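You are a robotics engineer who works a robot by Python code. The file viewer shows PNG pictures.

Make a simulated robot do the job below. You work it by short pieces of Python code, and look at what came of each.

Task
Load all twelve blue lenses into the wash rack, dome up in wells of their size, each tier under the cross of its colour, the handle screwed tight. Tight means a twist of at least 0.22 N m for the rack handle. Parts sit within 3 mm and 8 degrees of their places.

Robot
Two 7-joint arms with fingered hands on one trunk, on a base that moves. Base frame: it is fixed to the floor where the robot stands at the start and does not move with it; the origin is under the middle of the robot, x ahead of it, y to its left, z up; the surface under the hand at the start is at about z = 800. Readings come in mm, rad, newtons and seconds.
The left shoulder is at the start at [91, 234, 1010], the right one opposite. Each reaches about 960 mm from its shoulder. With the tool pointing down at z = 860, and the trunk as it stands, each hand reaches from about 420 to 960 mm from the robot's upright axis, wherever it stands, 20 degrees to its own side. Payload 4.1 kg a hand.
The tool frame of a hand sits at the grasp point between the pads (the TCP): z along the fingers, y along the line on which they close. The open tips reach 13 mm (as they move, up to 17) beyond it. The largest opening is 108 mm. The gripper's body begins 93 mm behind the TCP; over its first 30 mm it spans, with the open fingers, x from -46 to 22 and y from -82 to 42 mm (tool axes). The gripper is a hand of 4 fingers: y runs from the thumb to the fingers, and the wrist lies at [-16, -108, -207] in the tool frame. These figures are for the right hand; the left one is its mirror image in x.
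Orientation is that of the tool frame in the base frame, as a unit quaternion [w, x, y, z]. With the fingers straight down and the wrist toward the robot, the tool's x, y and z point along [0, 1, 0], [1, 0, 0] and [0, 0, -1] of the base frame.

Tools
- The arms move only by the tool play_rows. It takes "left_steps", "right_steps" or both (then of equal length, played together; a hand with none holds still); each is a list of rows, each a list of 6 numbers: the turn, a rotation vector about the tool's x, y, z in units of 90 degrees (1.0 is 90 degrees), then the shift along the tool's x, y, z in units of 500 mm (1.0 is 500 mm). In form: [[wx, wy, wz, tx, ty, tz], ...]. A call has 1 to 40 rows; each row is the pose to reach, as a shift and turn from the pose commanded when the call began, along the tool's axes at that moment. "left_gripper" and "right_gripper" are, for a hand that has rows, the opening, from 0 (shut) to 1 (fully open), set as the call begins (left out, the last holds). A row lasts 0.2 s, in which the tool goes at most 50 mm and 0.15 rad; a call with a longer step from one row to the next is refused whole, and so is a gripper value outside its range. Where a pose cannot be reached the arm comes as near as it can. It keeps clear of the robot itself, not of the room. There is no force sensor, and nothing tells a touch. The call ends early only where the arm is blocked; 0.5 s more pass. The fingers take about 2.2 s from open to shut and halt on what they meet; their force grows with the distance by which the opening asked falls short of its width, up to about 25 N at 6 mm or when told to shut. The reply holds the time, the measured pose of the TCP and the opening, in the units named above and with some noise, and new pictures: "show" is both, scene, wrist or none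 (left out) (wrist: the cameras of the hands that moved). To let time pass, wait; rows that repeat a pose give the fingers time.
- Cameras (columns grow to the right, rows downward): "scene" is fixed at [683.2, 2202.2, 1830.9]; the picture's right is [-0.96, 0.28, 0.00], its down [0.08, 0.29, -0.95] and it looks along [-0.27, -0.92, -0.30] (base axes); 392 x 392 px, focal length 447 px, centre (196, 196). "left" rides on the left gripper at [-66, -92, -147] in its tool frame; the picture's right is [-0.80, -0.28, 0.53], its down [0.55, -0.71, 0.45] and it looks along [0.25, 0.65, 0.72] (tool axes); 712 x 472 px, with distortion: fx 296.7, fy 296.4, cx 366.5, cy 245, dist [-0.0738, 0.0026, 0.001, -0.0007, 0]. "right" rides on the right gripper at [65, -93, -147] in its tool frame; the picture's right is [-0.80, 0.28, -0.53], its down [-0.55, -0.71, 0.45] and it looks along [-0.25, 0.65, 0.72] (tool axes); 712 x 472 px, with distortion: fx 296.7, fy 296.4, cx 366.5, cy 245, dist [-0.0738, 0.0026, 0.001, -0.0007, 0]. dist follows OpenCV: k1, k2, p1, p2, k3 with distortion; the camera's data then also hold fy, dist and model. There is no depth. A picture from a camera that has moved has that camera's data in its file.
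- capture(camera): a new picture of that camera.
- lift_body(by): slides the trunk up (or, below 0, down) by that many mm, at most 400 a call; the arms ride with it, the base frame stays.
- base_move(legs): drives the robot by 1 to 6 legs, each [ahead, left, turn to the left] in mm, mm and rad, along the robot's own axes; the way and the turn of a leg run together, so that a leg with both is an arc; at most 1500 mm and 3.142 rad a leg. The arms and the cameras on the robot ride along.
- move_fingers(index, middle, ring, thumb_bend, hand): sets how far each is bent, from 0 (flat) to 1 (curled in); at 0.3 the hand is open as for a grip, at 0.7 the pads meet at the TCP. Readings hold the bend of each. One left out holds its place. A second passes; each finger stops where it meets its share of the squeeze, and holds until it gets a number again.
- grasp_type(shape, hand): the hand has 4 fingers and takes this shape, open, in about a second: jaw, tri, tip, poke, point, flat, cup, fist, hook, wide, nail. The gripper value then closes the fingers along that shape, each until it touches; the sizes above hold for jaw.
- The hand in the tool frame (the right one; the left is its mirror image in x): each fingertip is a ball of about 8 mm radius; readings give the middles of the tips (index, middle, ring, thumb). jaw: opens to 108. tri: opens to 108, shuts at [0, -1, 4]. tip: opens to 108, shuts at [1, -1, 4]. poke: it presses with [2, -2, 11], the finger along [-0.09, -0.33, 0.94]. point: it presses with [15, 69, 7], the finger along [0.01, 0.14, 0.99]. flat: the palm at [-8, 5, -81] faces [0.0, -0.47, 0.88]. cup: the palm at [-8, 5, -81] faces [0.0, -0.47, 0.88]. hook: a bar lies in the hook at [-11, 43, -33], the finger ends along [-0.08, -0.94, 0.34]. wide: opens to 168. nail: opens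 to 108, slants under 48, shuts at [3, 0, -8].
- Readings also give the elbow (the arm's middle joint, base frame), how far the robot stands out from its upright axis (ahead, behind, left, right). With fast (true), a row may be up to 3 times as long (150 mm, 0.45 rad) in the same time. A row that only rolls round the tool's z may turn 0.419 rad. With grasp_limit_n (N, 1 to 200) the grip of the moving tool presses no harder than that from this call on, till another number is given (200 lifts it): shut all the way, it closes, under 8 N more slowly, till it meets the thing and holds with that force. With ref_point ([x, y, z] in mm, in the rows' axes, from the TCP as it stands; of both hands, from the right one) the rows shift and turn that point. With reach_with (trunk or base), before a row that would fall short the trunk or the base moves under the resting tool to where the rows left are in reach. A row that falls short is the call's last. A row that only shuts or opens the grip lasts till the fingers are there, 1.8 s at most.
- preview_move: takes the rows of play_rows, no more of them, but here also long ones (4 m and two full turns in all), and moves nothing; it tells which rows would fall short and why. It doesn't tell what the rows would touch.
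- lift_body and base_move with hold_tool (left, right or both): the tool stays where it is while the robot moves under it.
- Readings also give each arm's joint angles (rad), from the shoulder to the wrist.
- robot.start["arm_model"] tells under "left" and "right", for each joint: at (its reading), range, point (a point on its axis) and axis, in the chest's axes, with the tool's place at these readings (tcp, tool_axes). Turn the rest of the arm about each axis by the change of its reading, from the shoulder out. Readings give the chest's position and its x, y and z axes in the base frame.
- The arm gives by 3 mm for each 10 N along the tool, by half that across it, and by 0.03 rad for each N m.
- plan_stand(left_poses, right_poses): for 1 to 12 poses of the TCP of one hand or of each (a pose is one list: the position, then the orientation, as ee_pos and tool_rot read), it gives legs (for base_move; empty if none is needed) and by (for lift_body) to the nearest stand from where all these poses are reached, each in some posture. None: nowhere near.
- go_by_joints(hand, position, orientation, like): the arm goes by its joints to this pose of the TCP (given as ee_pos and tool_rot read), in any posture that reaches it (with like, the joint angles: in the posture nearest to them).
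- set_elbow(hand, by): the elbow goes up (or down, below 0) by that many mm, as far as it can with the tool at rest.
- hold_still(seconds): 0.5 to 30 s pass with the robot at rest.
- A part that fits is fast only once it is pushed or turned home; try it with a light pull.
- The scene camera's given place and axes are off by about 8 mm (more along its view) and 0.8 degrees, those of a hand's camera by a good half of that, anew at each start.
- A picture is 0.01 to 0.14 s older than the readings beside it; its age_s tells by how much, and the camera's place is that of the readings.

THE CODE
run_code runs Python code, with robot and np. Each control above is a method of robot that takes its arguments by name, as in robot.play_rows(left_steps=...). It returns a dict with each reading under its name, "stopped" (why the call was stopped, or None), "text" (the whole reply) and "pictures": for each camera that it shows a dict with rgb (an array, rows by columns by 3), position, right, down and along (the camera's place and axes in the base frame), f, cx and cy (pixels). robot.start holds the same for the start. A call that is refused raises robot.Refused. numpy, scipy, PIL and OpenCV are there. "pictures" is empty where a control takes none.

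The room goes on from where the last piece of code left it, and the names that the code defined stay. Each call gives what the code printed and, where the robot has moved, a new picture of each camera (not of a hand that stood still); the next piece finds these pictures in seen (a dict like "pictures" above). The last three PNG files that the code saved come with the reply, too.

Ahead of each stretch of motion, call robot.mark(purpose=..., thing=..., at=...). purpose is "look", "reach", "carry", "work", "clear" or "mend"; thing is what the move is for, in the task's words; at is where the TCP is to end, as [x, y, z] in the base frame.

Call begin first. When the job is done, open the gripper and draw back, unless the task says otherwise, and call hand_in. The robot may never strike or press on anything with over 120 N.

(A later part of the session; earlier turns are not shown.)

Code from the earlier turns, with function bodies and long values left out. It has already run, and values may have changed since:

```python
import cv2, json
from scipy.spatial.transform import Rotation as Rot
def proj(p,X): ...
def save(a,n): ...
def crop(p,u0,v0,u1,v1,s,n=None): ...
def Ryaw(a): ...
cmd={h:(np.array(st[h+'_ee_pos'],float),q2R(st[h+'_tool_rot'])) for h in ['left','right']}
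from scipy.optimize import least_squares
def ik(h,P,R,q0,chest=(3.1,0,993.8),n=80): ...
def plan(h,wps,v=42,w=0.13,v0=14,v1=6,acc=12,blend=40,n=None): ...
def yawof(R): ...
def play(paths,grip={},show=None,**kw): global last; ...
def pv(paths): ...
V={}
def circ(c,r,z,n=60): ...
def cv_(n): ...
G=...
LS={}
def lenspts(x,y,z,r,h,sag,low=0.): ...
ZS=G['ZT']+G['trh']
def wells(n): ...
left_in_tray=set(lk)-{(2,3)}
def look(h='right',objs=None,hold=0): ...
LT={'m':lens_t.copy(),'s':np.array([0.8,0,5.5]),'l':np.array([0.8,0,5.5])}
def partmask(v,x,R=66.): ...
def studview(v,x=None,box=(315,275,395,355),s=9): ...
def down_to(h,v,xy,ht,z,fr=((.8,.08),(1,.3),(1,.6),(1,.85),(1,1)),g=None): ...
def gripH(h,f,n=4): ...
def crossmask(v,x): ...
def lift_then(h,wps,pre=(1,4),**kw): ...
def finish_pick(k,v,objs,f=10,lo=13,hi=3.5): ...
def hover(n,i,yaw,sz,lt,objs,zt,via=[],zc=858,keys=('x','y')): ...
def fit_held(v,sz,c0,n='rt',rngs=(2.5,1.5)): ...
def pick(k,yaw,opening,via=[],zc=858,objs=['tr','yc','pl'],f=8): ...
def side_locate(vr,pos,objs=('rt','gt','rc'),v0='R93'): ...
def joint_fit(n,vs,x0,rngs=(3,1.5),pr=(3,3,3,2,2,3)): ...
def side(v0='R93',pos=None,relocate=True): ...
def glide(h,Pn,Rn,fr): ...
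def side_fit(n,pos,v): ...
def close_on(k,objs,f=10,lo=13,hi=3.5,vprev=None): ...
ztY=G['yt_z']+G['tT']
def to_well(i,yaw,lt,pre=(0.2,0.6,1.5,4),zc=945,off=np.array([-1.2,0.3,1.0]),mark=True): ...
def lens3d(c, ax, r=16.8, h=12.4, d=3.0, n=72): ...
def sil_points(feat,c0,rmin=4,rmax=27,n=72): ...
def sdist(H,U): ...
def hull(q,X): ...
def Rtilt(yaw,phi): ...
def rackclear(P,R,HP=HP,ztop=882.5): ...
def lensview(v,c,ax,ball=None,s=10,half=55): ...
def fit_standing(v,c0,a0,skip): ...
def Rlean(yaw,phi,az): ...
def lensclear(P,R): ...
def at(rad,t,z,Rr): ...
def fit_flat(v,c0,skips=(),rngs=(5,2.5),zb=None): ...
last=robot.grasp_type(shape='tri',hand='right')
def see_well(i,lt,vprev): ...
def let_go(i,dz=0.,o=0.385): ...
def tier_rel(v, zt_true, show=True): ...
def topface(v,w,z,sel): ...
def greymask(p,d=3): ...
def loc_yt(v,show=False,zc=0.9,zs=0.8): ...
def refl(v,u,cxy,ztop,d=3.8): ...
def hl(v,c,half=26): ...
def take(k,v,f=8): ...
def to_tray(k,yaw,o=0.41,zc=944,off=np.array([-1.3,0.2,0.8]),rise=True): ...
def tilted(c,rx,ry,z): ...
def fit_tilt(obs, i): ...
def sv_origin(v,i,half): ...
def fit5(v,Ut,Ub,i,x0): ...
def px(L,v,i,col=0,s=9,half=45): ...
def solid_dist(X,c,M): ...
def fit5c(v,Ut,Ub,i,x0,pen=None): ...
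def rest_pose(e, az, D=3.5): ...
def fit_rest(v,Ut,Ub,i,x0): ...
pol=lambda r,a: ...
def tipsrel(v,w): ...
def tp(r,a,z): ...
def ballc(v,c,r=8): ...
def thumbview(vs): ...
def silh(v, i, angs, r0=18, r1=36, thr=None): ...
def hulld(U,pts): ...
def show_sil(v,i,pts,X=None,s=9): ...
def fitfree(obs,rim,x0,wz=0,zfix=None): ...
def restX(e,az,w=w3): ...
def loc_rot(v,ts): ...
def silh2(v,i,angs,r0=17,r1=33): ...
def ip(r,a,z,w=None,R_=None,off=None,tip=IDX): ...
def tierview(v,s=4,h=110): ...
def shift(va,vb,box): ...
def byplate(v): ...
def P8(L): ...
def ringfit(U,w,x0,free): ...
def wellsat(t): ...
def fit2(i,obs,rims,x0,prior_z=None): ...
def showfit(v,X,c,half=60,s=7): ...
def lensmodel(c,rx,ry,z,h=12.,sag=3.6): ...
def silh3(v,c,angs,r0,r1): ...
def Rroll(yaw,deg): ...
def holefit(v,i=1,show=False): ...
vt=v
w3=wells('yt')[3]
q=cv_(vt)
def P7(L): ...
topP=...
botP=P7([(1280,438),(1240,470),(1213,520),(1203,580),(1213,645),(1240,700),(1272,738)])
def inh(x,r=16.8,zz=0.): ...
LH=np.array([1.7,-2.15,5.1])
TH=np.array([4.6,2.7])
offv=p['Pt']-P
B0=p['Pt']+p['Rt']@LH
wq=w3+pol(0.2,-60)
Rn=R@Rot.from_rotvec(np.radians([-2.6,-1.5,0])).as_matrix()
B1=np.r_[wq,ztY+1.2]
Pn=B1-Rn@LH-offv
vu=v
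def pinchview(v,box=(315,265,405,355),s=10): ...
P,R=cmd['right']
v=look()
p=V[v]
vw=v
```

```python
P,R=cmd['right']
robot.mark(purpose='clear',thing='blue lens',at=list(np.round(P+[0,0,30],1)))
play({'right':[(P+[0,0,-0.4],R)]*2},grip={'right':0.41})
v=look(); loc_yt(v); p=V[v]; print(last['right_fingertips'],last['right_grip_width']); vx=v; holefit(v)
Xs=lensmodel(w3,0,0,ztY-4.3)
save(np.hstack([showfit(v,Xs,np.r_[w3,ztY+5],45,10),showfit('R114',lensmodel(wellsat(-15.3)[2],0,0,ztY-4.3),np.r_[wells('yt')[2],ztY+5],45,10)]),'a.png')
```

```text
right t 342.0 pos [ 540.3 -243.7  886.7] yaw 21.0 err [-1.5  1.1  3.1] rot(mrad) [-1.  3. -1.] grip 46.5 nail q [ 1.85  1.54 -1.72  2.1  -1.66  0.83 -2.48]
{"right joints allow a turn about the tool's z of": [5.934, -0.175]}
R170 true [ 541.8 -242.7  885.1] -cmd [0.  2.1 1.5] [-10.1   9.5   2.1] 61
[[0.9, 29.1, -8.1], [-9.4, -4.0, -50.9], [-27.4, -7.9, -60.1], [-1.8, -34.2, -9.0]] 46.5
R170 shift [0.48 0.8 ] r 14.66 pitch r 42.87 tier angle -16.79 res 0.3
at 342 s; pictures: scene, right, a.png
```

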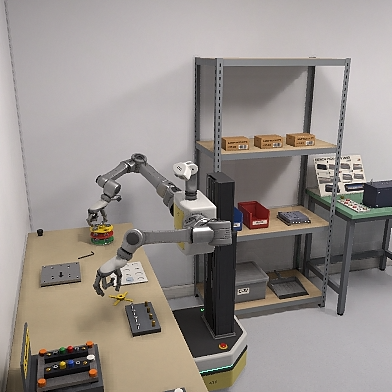

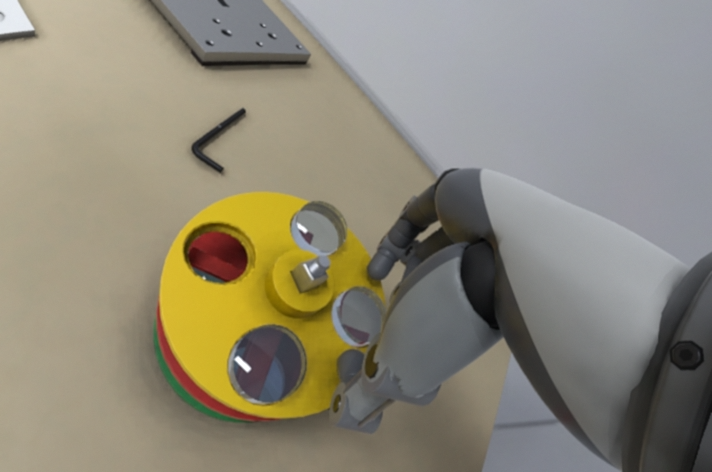

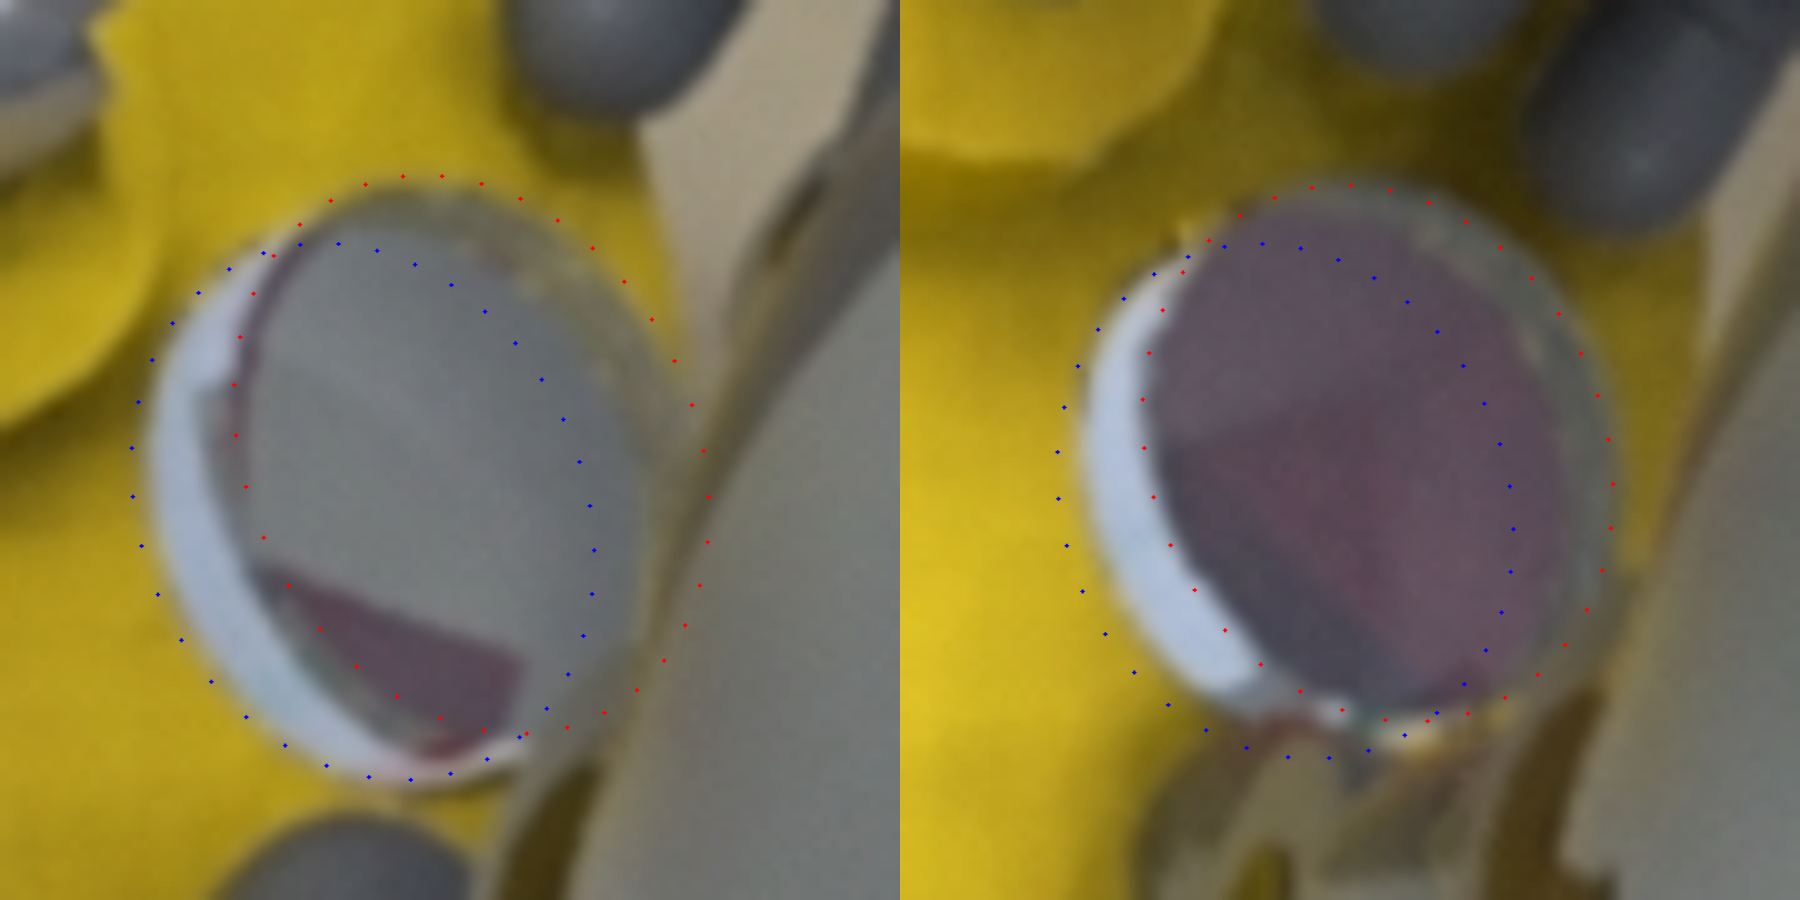

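```python
P,R=cmd['right']
p=lift_then('right',[(np.r_[P[:2]+[0,3],ztY+43],Ryaw(17))],pre=(1.5,5),v=16,v0=6,v1=4,acc=7)
print([tuple(a.round(0).tolist()) for a,b in p])
play({'right':p})
v=look(); loc_yt(v); t=holefit(v); G['yt_t']=t; loc_yt(v); t=holefit(v); G['yt_t']=t; vy=v
W=wells('yt')
save(np.vstack([np.hstack([showfit(v,lensmodel(W[i],0,0,ztY-4.3),np.r_[W[i],ztY+5],40,11) for i in ii]) for ii in ((3,0),(2,1))]),'a.png')
```

```text
[(542.0, -245.0, 885.0), (542.0, -245.0, 889.0), (542.0, -244.0, 896.0), (542.0, -243.0, 910.0), (542.0, -242.0, 920.0), (542.0, -242.0, 925.0)]
right t 343.7 pos [ 540.2 -241.   927.5] yaw 16.8 err [-1.6  0.8  2.3] rot(mrad) [ 0. -3. -3.] grip 46.8 nail q [ 1.91  1.54 -1.67  2.04 -1.55  0.95 -2.48]
{"right joints allow a turn about the tool's z of": [5.934, -0.175]}
R171 true [ 542.6 -241.1  925.7] -cmd [0.9 0.7 0.5] [-0.1  1.   4.6] 107
R171 shift [-0.42  0.32] r 14.67 pitch r 42.88 tier angle -15.43 res 0.25
R171 true [ 542.7 -241.1  925.7] -cmd [0.9 0.7 0.5] [-0.1  1.1  4.9] 103
R171 shift [-0.25  0.42] r 14.67 pitch r 42.89 tier angle -15.42 res 0.24
at 344 s; pictures: scene, right, a.png
```

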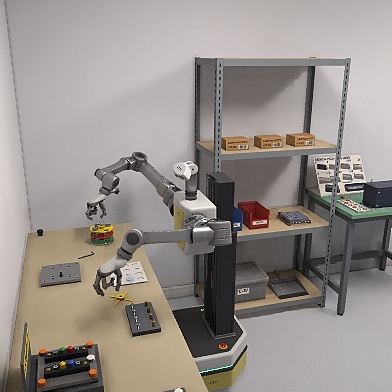

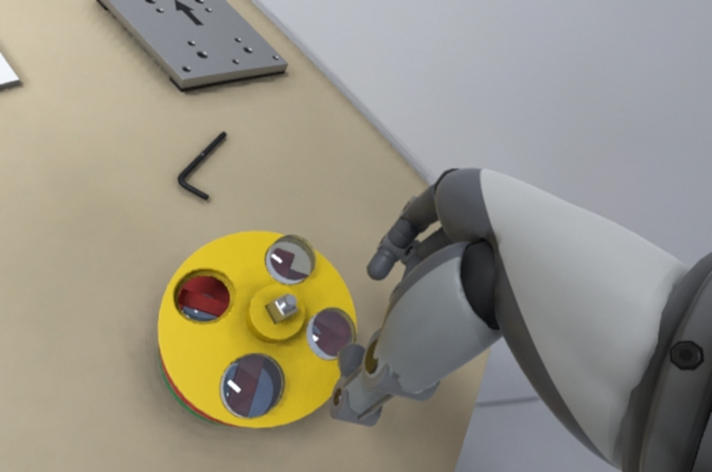

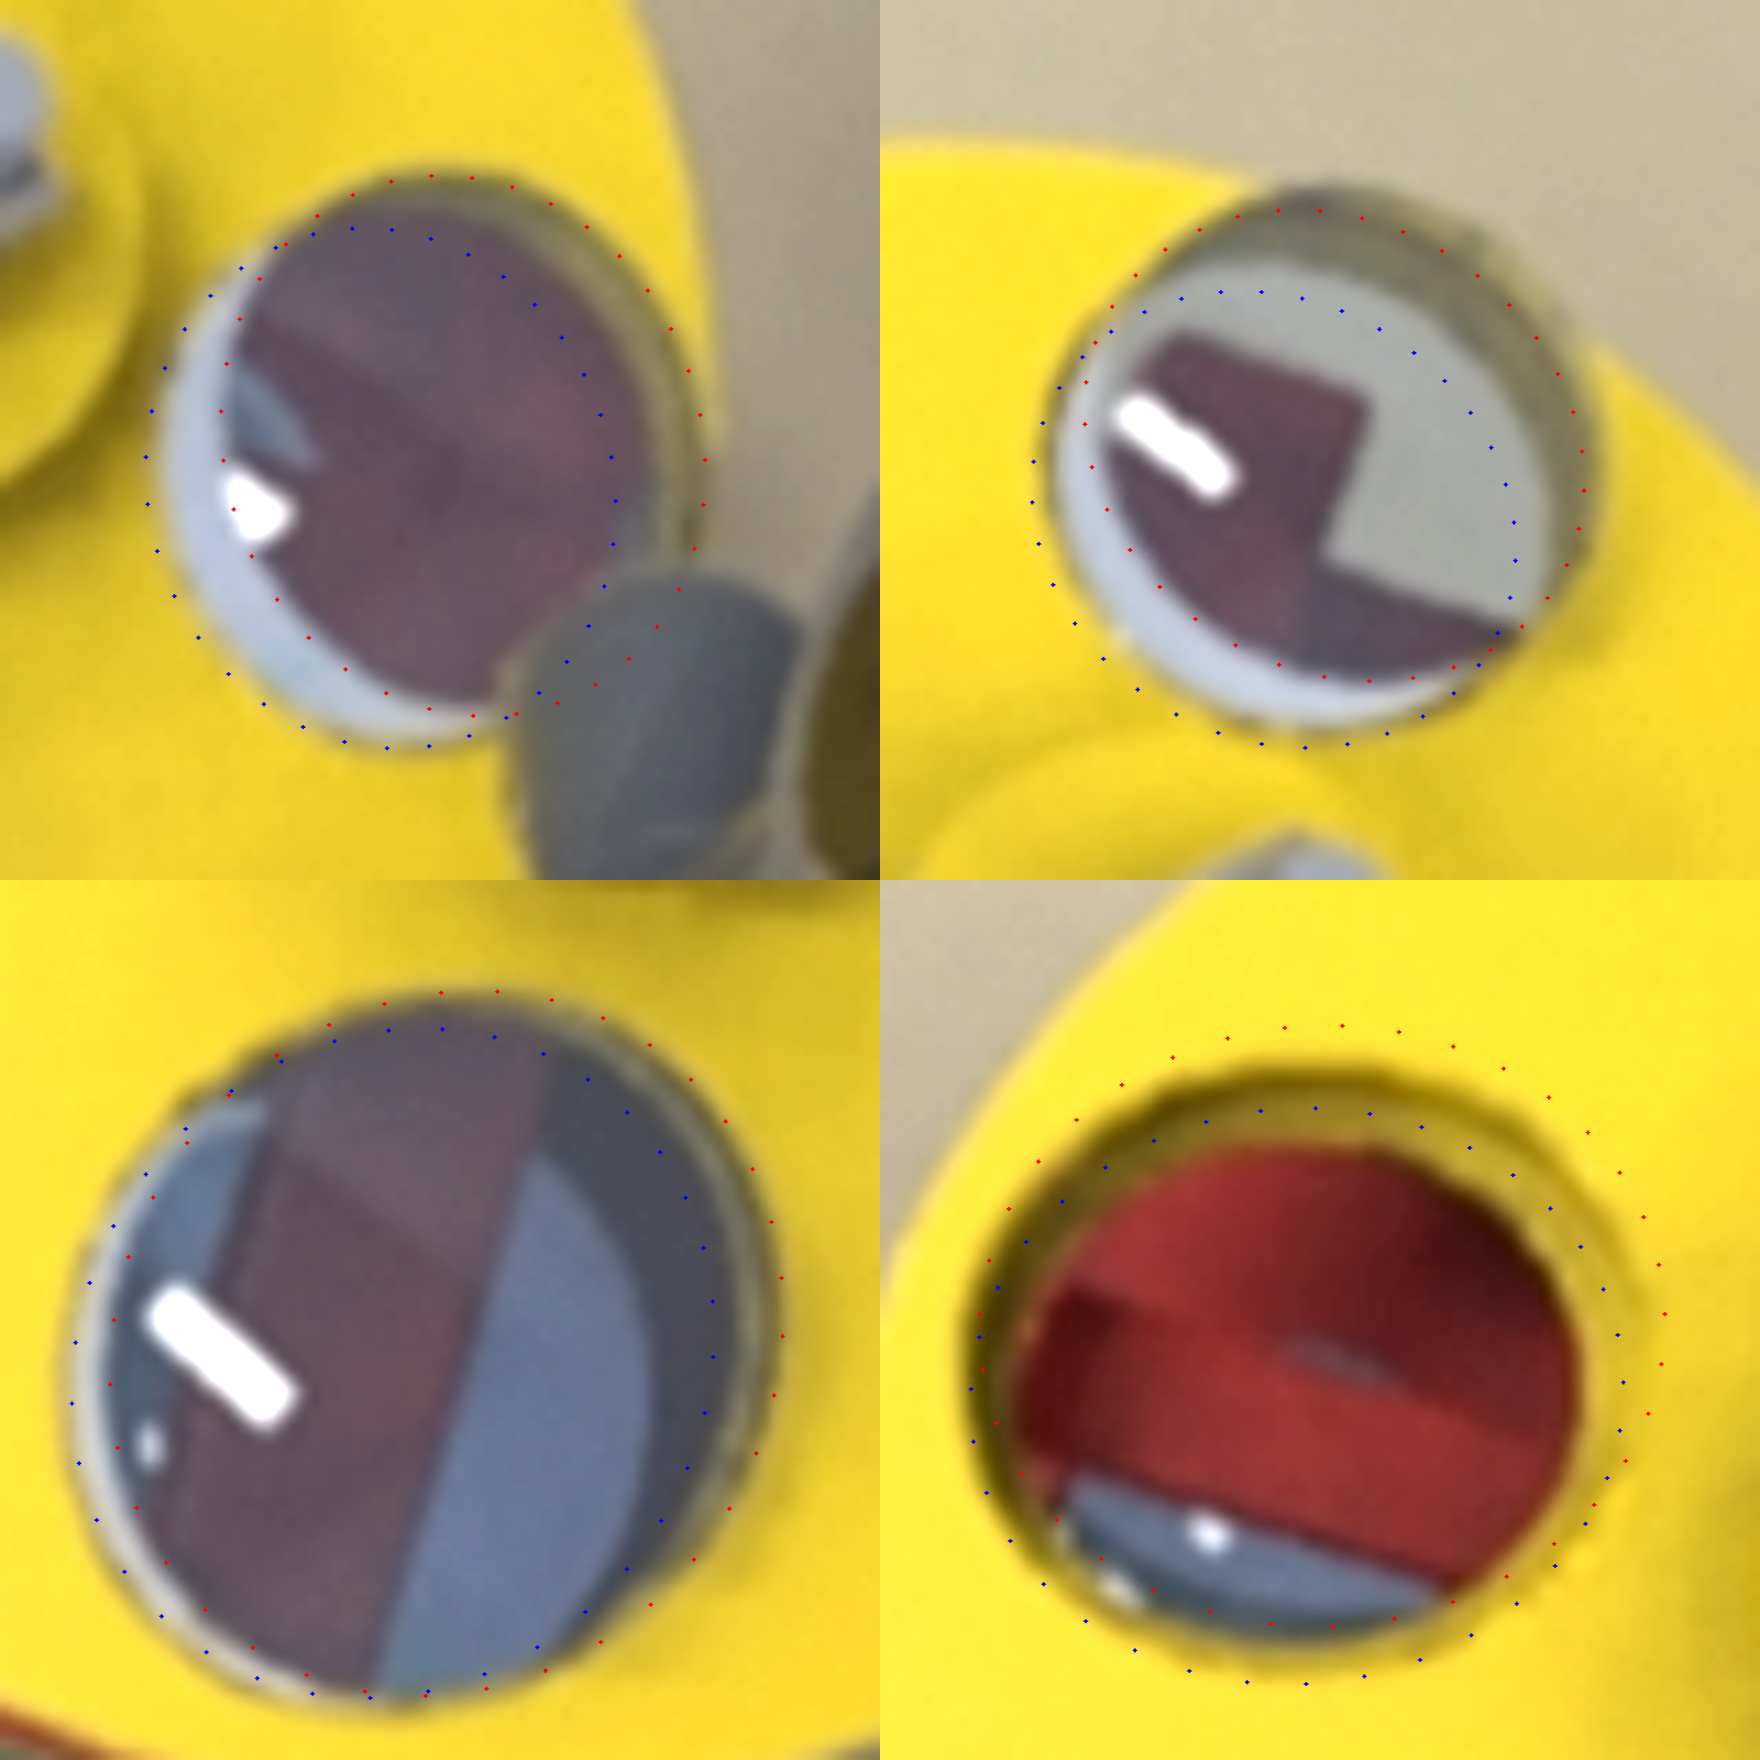

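```python
w0=wells('yt')[0]; R0n=Ryaw(0); IN=np.array([1.9,29.1,0.]); offv=np.array([0.2,0.8,1.2])
def ip0(r,z,a=38): return ip(r,a,z,w=w0,R_=R0n,off=offv,tip=IN)
Pa,_=ip0(28.5,4.0)
robot.mark(purpose='mend',thing='blue lens',at=list(np.round(ip0(21,3.5)[0],1)))
p=plan('right',[(np.r_[Pa[:2],ztY+43],R0n),(Pa,R0n)],v=22,v0=6,v1=1.5,acc=6,blend=[14])
print([tuple(a.round(0).tolist()) for a,b in p])
assert pv({'right':p}); play({'right':p})
v=look(); loc_yt(v); t=holefit(v); vz=v; p=V[v]
X=p['Pt']+(p['tips'][[0,3]]+[1,0,2.6])@p['Rt'].T; d=X[:,:2]-w0; print('r',np.hypot(*d.T).round(1),'az',np.degrees(np.arctan2(d[:,1],d[:,0])).round(0),'z',(X[:,2]-ztY).round(1))
save(showfit(v,lensmodel(w0,0,0,ztY-4.3),np.r_[w0,ztY+5],55,10),'a.png')
```

```text
[(542.0, -235.0, 925.0), (544.0, -223.0, 925.0), (545.0, -206.0, 925.0), (547.0, -186.0, 925.0), (549.0, -171.0, 919.0), (549.0, -170.0, 905.0), (549.0, -170.0, 895.0), (549.0, -170.0, 888.0), (549.0, -170.0, 885.0)]
9 rows OK
right t 345.8 pos [ 546.7 -169.4  887.3] yaw -0.2 err [-2.   0.4  2.3] rot(mrad) [ 0.  0. -3.] grip 46.8 nail q [ 1.97  1.24 -1.72  2.1  -1.8   1.12 -1.78]
{"right joints allow a turn about the tool's z of": [5.585, -0.698]}
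R172 true [ 547.8 -168.6  886. ] -cmd [-0.9  1.3  1. ] [ 3.6  1.2 -0.8] 38
R172 shift [0.41 0.48] r 14.05 pitch r 42.61 tier angle -16.22 res 1.15
r [27.9 41.9] az [ 40. 159.] z [ 9.2 10.1]
at 346 s; pictures: scene, right, a.png
```

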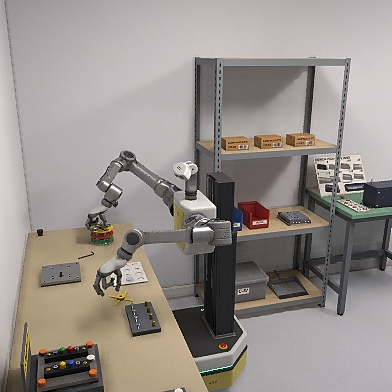

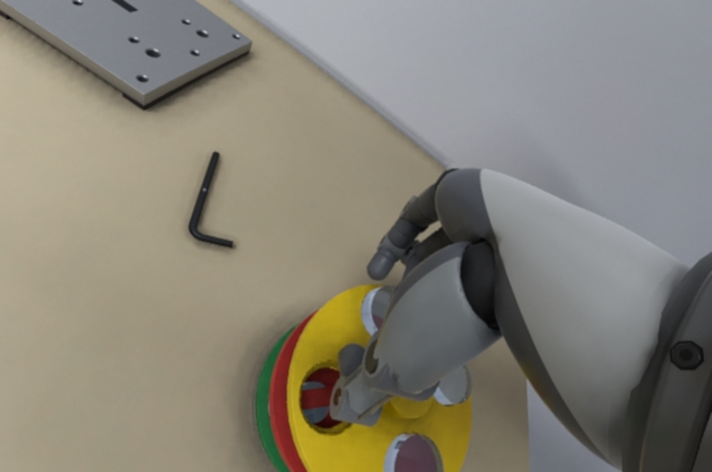

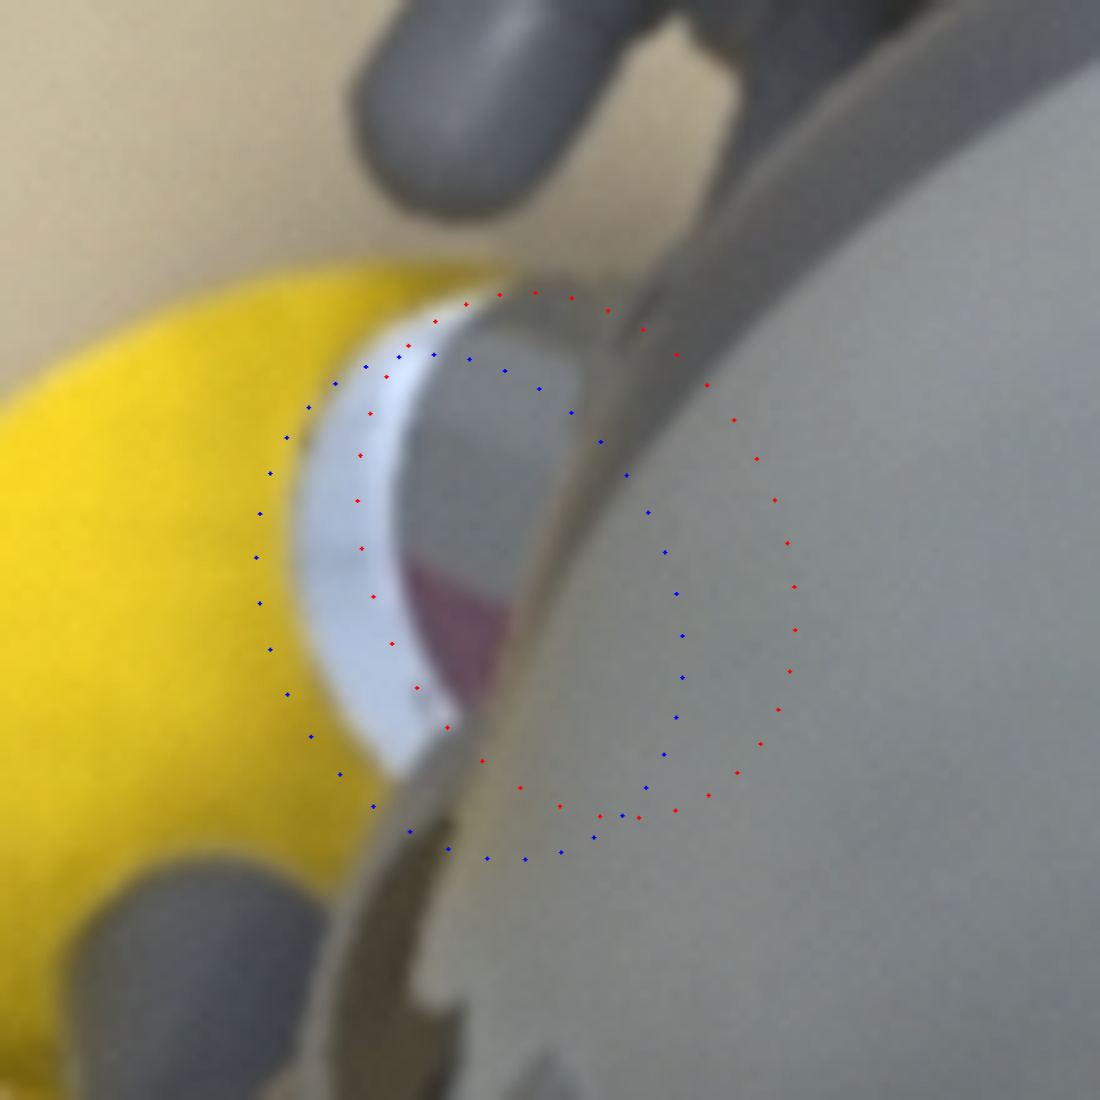

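```python
P,R=cmd['right']; u_=np.r_[pol(1,220),0]
play({'right':[(P+u_*d-[0,0,dz],R) for d,dz in ((2.2,.4),(4.0,.7),(5.2,.8),(6.1,.8),(6.8,.8))]})
v=look(); loc_yt(v); p=V[v]; print(last['right_fingertips']); va_=v
X=p['Pt']+(p['tips'][[0,3]]+[1,0,2.6])@p['Rt'].T; d=X[:,:2]-w0; print('r',np.hypot(*d.T).round(1),'az',np.degrees(np.arctan2(d[:,1],d[:,0])).round(0),'z',(X[:,2]-ztY).round(1))
save(np.hstack([showfit(u,lensmodel(w0,0,0,ztY-4.3),np.r_[w0,ztY+5],45,10) for u in (vz,v)]),'a.png')
```

```text
right t 347.3 pos [ 542.8 -173.6  886.5] yaw -0.2 err [-0.7  0.6  2.3] rot(mrad) [ 0.  0. -3.] grip 44.9 nail q [ 1.97  1.26 -1.72  2.12 -1.81  1.12 -1.78]
{"right joints allow a turn about the tool's z of": [5.585, -0.698]}
R173 true [ 543.6 -173.   885. ] -cmd [0.1 1.2 0.8] [ 2.4  1.4 -0.6] 38
[[-0.1, 30.3, -7.1], [-9.4, -4.0, -50.9], [-27.4, -7.9, -60.1], [-1.2, -29.4, -8.5]]
r [22.3 42.9] az [ 34. 164.] z [7.3 8.7]
at 347 s; pictures: scene, right, a.png
```

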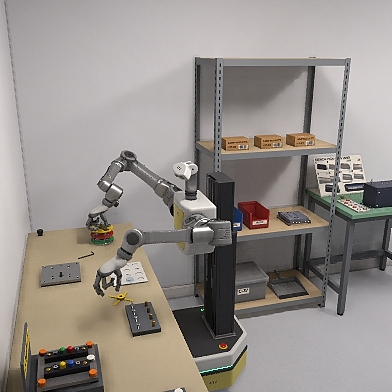

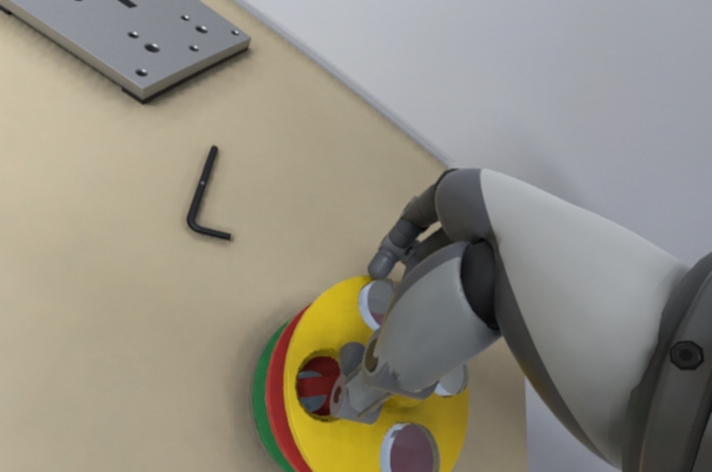

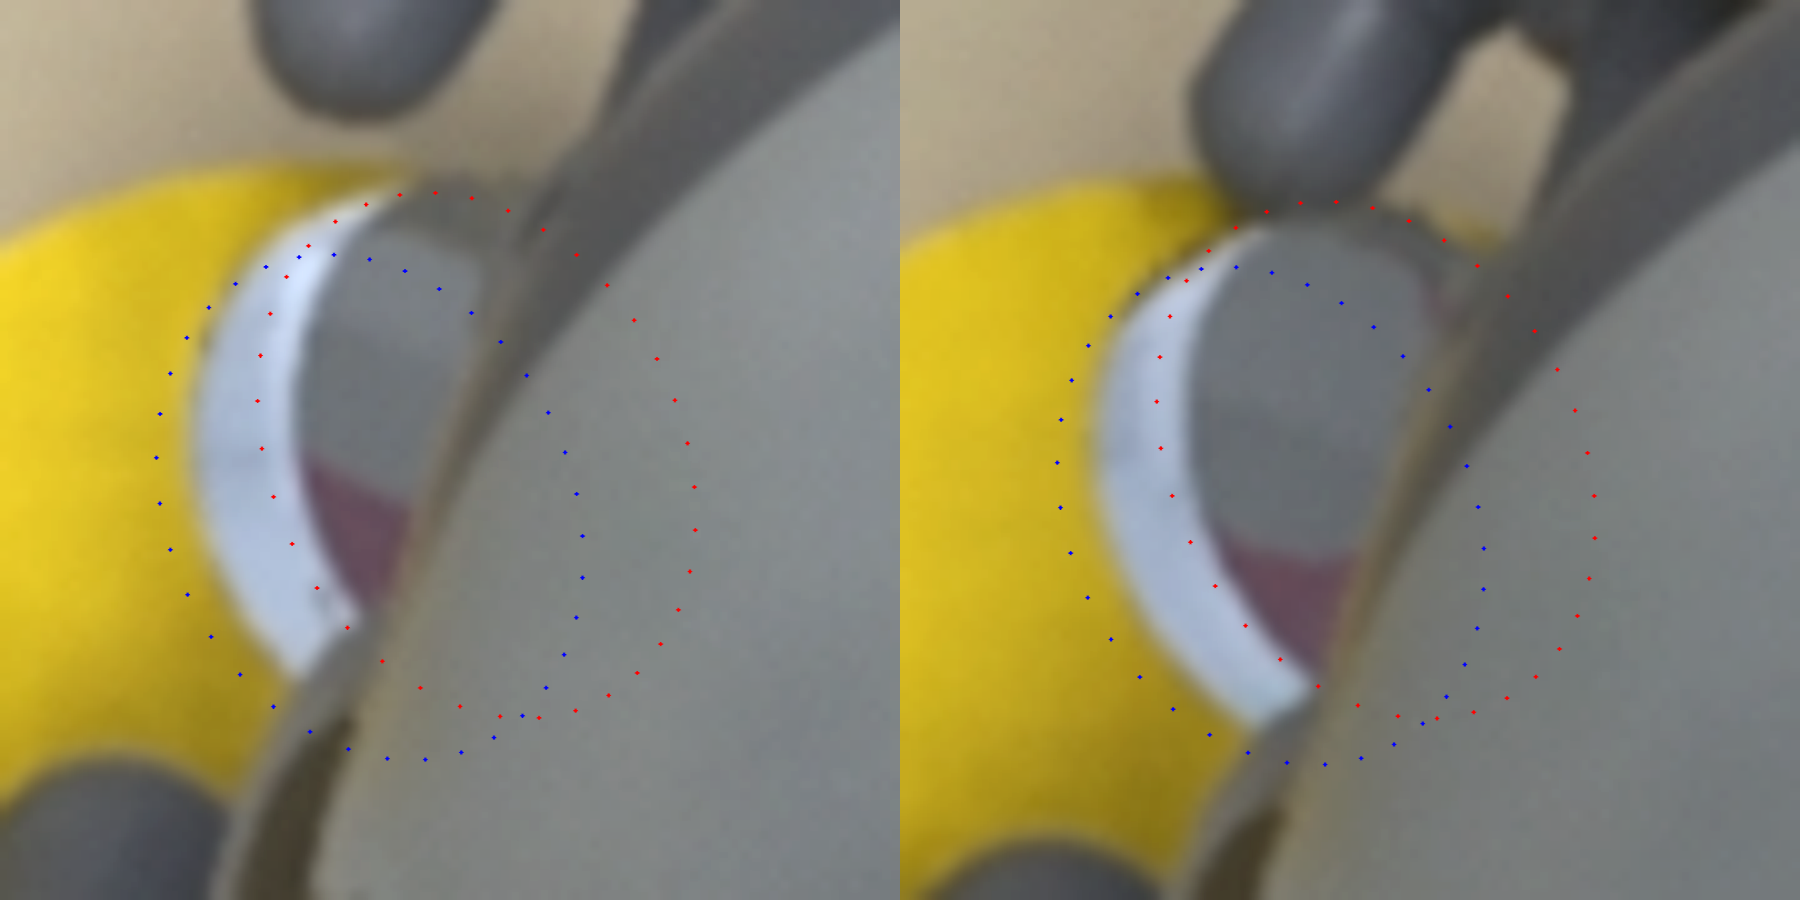

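```python
P,R=cmd['right']
robot.mark(purpose='clear',thing='blue lens',at=list(np.round(P-u_*5+[0,0,40],1)))
play({'right':[(P-u_*d+[0,0,dz],R) for d,dz in ((1.5,0),(3.5,.3),(5,1.5))]})
v=look(); loc_yt(v); p=V[v]; print(last['right_fingertips']); vb_=v
save(np.hstack([showfit(u,lensmodel(w0,0,0,ztY-4.3),np.r_[w0,ztY+5],45,10) for u in (vz,v)]),'a.png')
```

```text
right t 348.2 pos [ 545.6 -171.   887.5] yaw -0.2 err [-1.8 -0.   1.8] rot(mrad) [ 0.  0. -3.] grip 44.4 nail q [ 1.97  1.25 -1.72  2.1  -1.8   1.12 -1.78]
{"right joints allow a turn about the tool's z of": [5.585, -0.698]}
R174 true [ 546.5 -169.9  886.3] -cmd [-0.8  1.1  0.6] [4.  1.  1.7] 39
[[-0.3, 29.1, -8.5], [-9.4, -4.0, -50.9], [-27.4, -7.9, -60.1], [-1.2, -29.4, -8.5]]
at 348 s; pictures: scene, right, a.png
```

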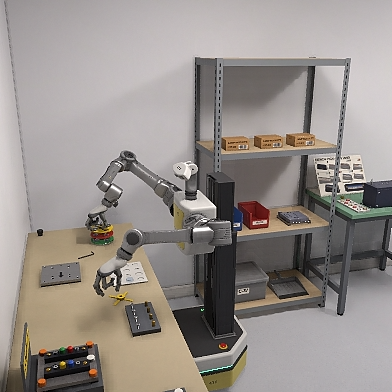

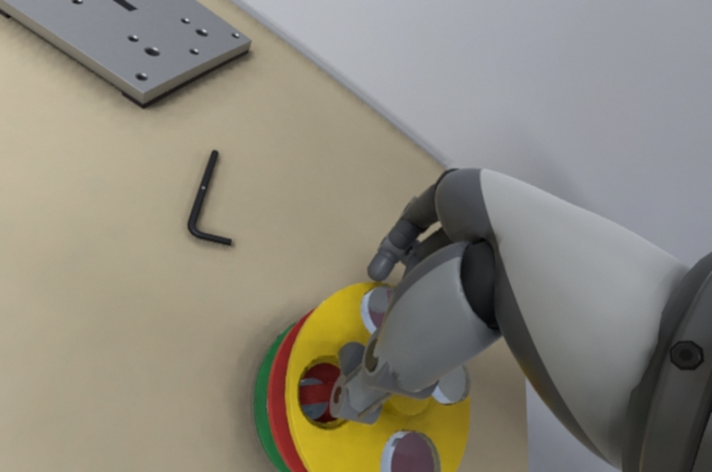

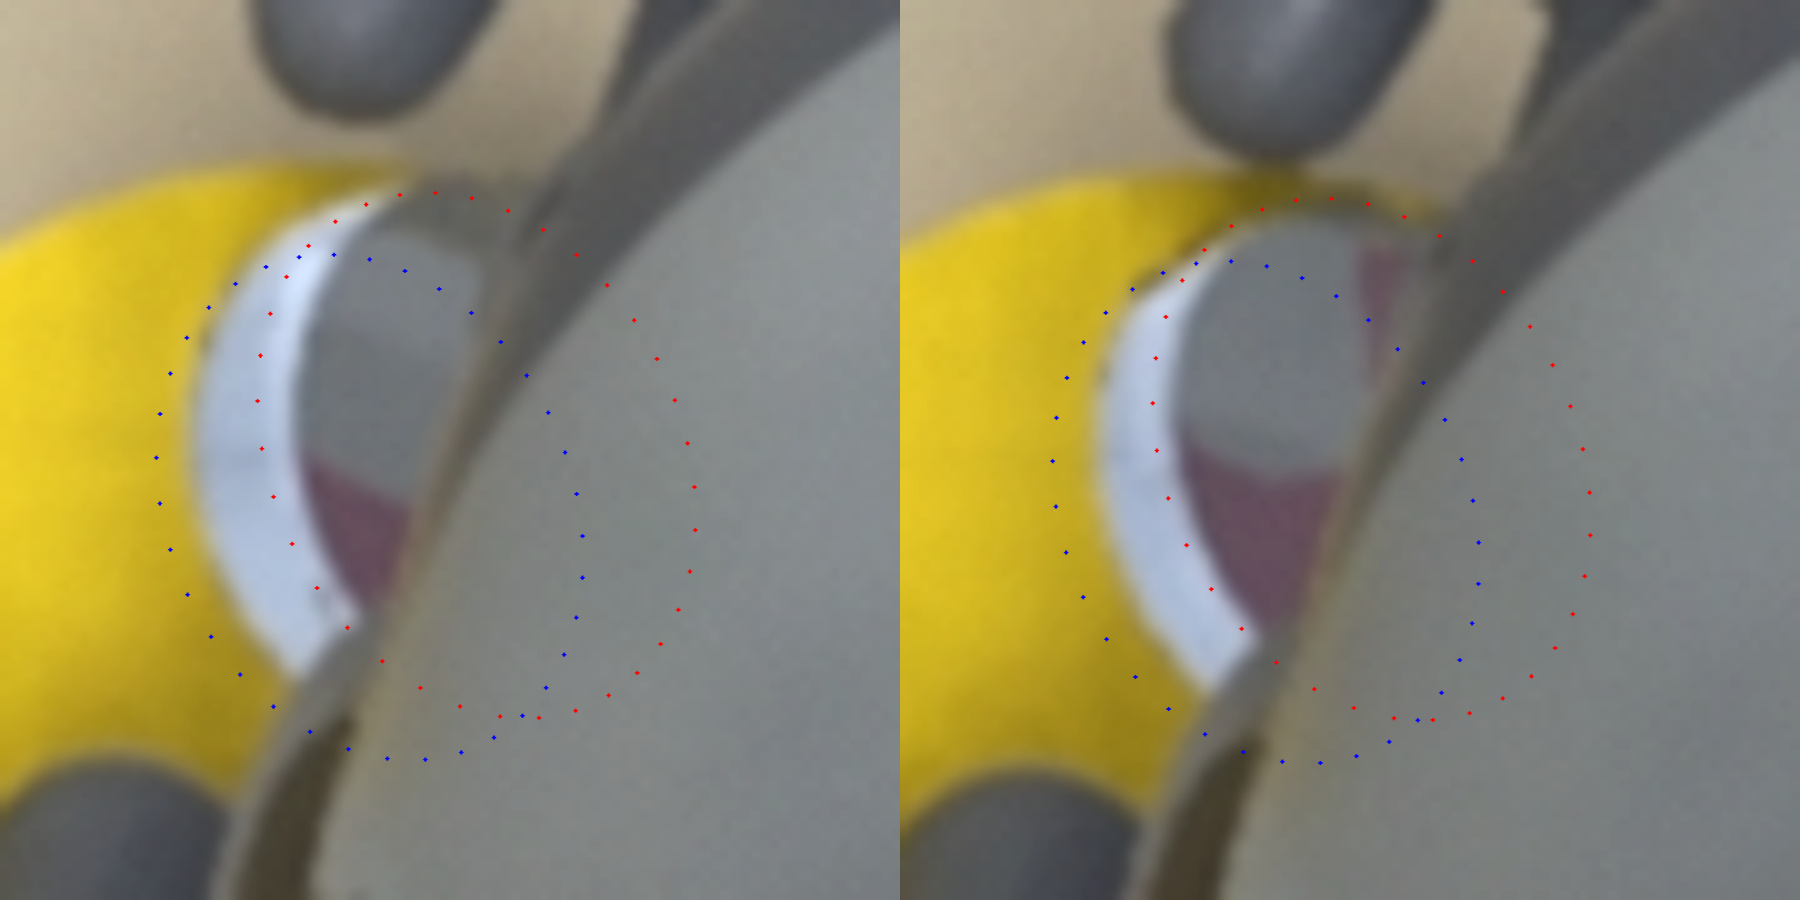

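```python
for k in ['R116','R118','R140','R141','R142','R143','R110','R111']:
    if k in V: print(k,V[k]['cmd'][0].round(1),round(yawof(V[k]['cmd'][1]),1),V[k].get('Pt',np.zeros(3)).round(1))
print(left_in_tray,LS[(1,0)],ZS)
q0=last['right_joint angles']
for yaw in (30,40,50,60):
    q_,e,m,j,el=ik('right',[438,305,819],Ryaw(yaw),q0); print(yaw,q_.round(2),round(e,2),round(m,2),j)
```

```text
R116 [493.  201.  818.7] 12.0 [491.1 201.1 821. ]
R118 [493.  201.  829.7] 12.0 [491.3 202.7 832.1]
R140 [388.5 252.1 832.2] 25.0 [386.9 253.4 833.1]
R141 [388.8 251.2 818.1] 25.0 [387.2 251.  819.9]
R142 [388.8 251.2 818.1] 25.0 [387.1 251.1 819.9]
R143 [ 541.  -244.3  902.8] 12.0 [ 541.2 -244.7  903.5]
R110 [440.6 148.3 818.6] 12.0 [440.2 149.4 820.6]
R111 [440.6 148.3 830.6] 12.0 [439.  149.  831.8]
{(1, 0)} [np.float64(438.41879483233697), np.float64(305.3203102041394), 'l'] 805.6648736994404
30 [ 2.05  0.06 -1.52  1.44 -1.81  1.09 -1.7 ] 0.0 0.46 2
40 [ 2.01  0.1  -1.51  1.46 -1.81  0.99 -1.88] 0.0 0.5 2
50 [ 1.97  0.13 -1.51  1.47 -1.77  0.89 -2.09] 0.0 0.54 2
60 [ 1.94  0.16 -1.52  1.45 -1.68  0.8  -2.34] 0.0 0.56 2
at 348 s; pictures: none, as the robot has not moved
```

```python
P,R=cmd['right']
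robot.mark(purpose='reach',thing='blue lens',at=[438.,305.,820.])
p=lift_then('right',[(np.r_[P[:2],925],R),(np.array([532.,-105,946]),Ryaw(4))],pre=(4,),v=34,v0=10,v1=8,acc=10,blend=[18])
print([tuple(a.round(0).tolist()) for a,b in p])
assert pv({'right':p}); play({'right':p})
r=robot.grasp_type(shape='tri',hand='right')
k=(1,0); v=to_tray(k,28,rise=False); print(last['right_fingertips'],LS[k])
save(np.clip(crop(V[v],270,230,450,410,6)*1.2,0,255).astype(np.uint8),'a.png')
```

```text
[(547.0, -171.0, 890.0), (547.0, -171.0, 901.0), (547.0, -168.0, 920.0), (542.0, -146.0, 933.0), (537.0, -127.0, 939.0), (534.0, -113.0, 943.0), (532.0, -105.0, 946.0)]
7 rows OK
right t 350.1 pos [ 531.8 -103.6  949.3] yaw 4.1 err [-0.2  1.4  3.3] rot(mrad) [1. 1. 1.] grip 43.3 nail q [ 2.08  1.14 -1.64  2.04 -1.66  1.19 -1.81]
{"right joints allow a turn about the tool's z of": [5.411, -0.698]}
17 rows OK
right t 354.9 pos [438.3 305.4 833.4] yaw 27.9 err [-1.9  0.8  1.2] rot(mrad) [ 3.  1. -2.] grip 44.4 tri q [ 2.12  0.08 -1.55  1.45 -1.75  1.08 -1.66]
{"right joints allow a turn about the tool's z of": [0.175, -0.873]}
R175 true [437.7 305.5 833.1] -cmd [-2.5  0.9  0.9] [2.8 1.  0.4] sd [0.14 0.05 0.17]
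(1, 0) l [438.5 305.1] 30 0.16
[[8.9, 30.0, 3.5], [-9.9, 30.0, 4.0], [-27.4, -7.9, -60.1], [-2.0, -30.0, 3.0]] [np.float64(438.49315540178634), np.float64(305.10106767233117), 'l']
at 355 s; pictures: scene, right, a.png
```

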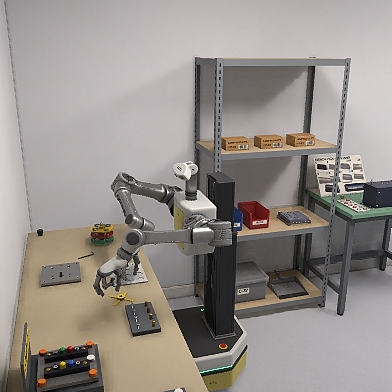

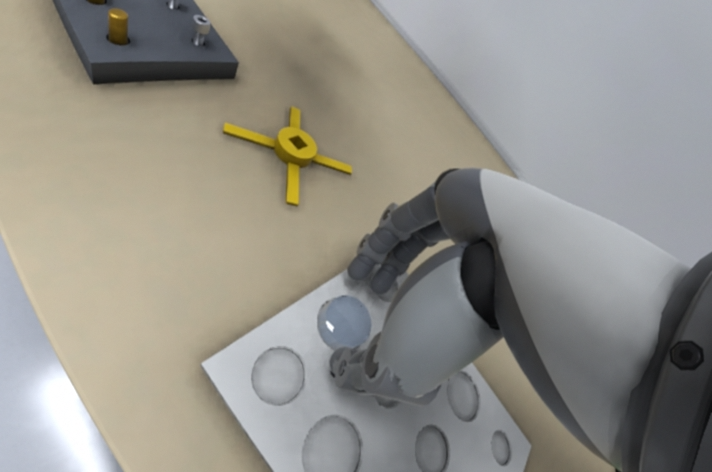

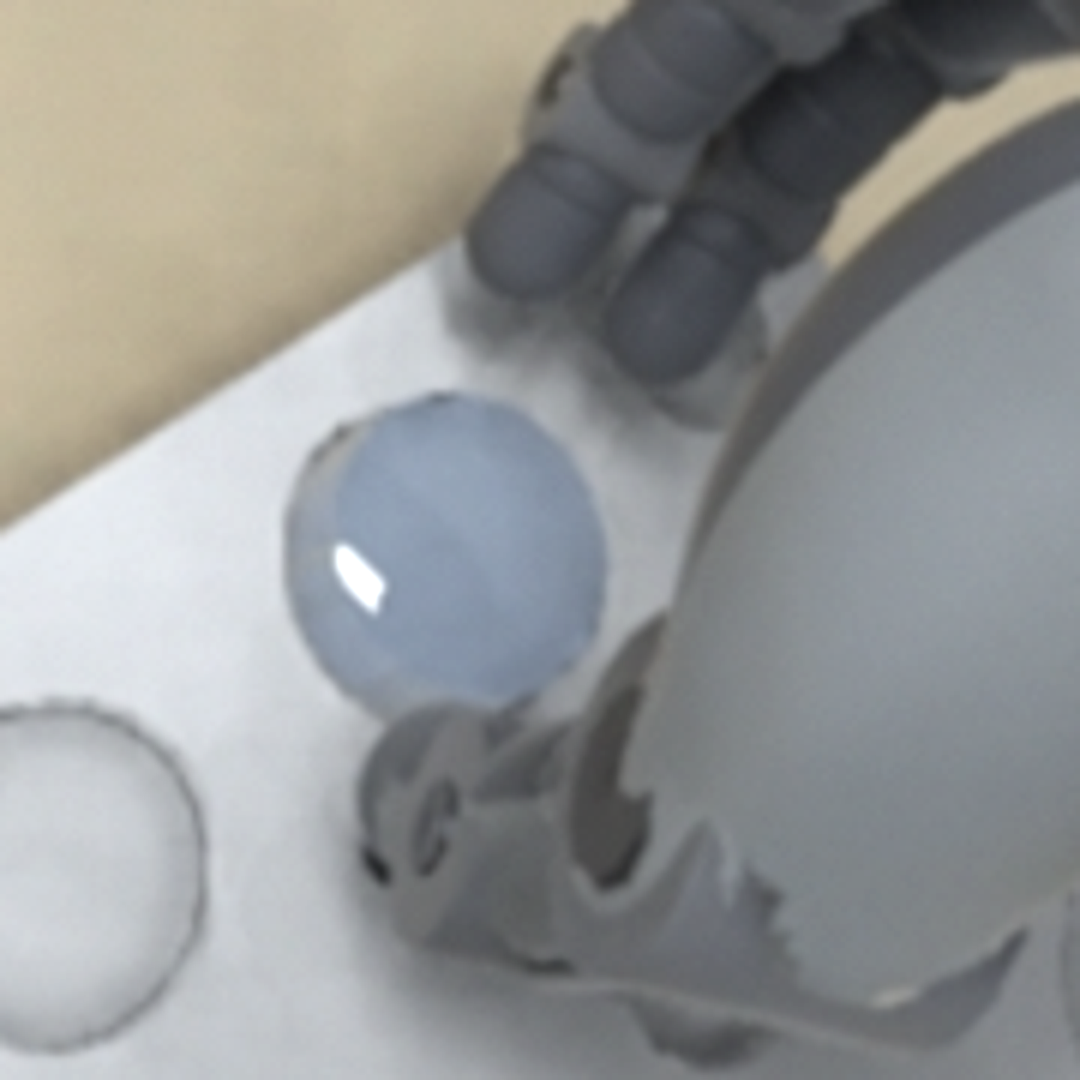

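```python
v1,lt=take(k,v); print(lt,last['right_grip_width'])
```

```text
corr [ 1.1 -0.8  0. ] -14.1
right t 356.1 pos [440.5 303.6 819.5] yaw 27.9 err [-0.8 -0.2  1.4] rot(mrad) [ 4. -0. -2.] grip 44.8 tri q [ 2.1   0.07 -1.56  1.46 -1.77  1.06 -1.65]
{"right joints allow a turn about the tool's z of": [0.175, -0.873]}
R176 true [440.3 304.  819.7] -cmd [-1.   0.2  1.6] [3.1 0.9 0.1] sd [0.14 0.05 0.17]
lens in tool [ 1.8 -1.1  4.6] [[8.9, 30.0, 3.5], [-9.9, 30.0, 4.0], [-27.4, -7.9, -60.1], [-2.0, -30.0, 3.0]]
right t 357.2 pos [440.8 303.9 819.9] yaw 27.9 err [-0.5  0.1  1.8] rot(mrad) [ 4. -0. -2.] grip 28.0 tri q [ 2.1   0.07 -1.56  1.45 -1.77  1.06 -1.65]
{"right joints allow a turn about the tool's z of": [0.175, -0.873]}
[[9.3, 18.7, 4.8], [-9.7, 20.3, 3.5], [-27.4, -7.9, -60.1], [-1.8, -25.4, 3.2]]
R177 true [440.5 304.3 820.1] -cmd [-0.8  0.5  2. ] [3.8 1.3 0. ] sd [0.14 0.05 0.17]
lens in tool (world) [ 1.63 -1.41  5.02]
R177 held [ 0.6  -0.66  5.01] 22 0.41
[ 0.7       -0.2        5.0132586] 28.0
at 357 s; pictures: scene, right, a.png
```

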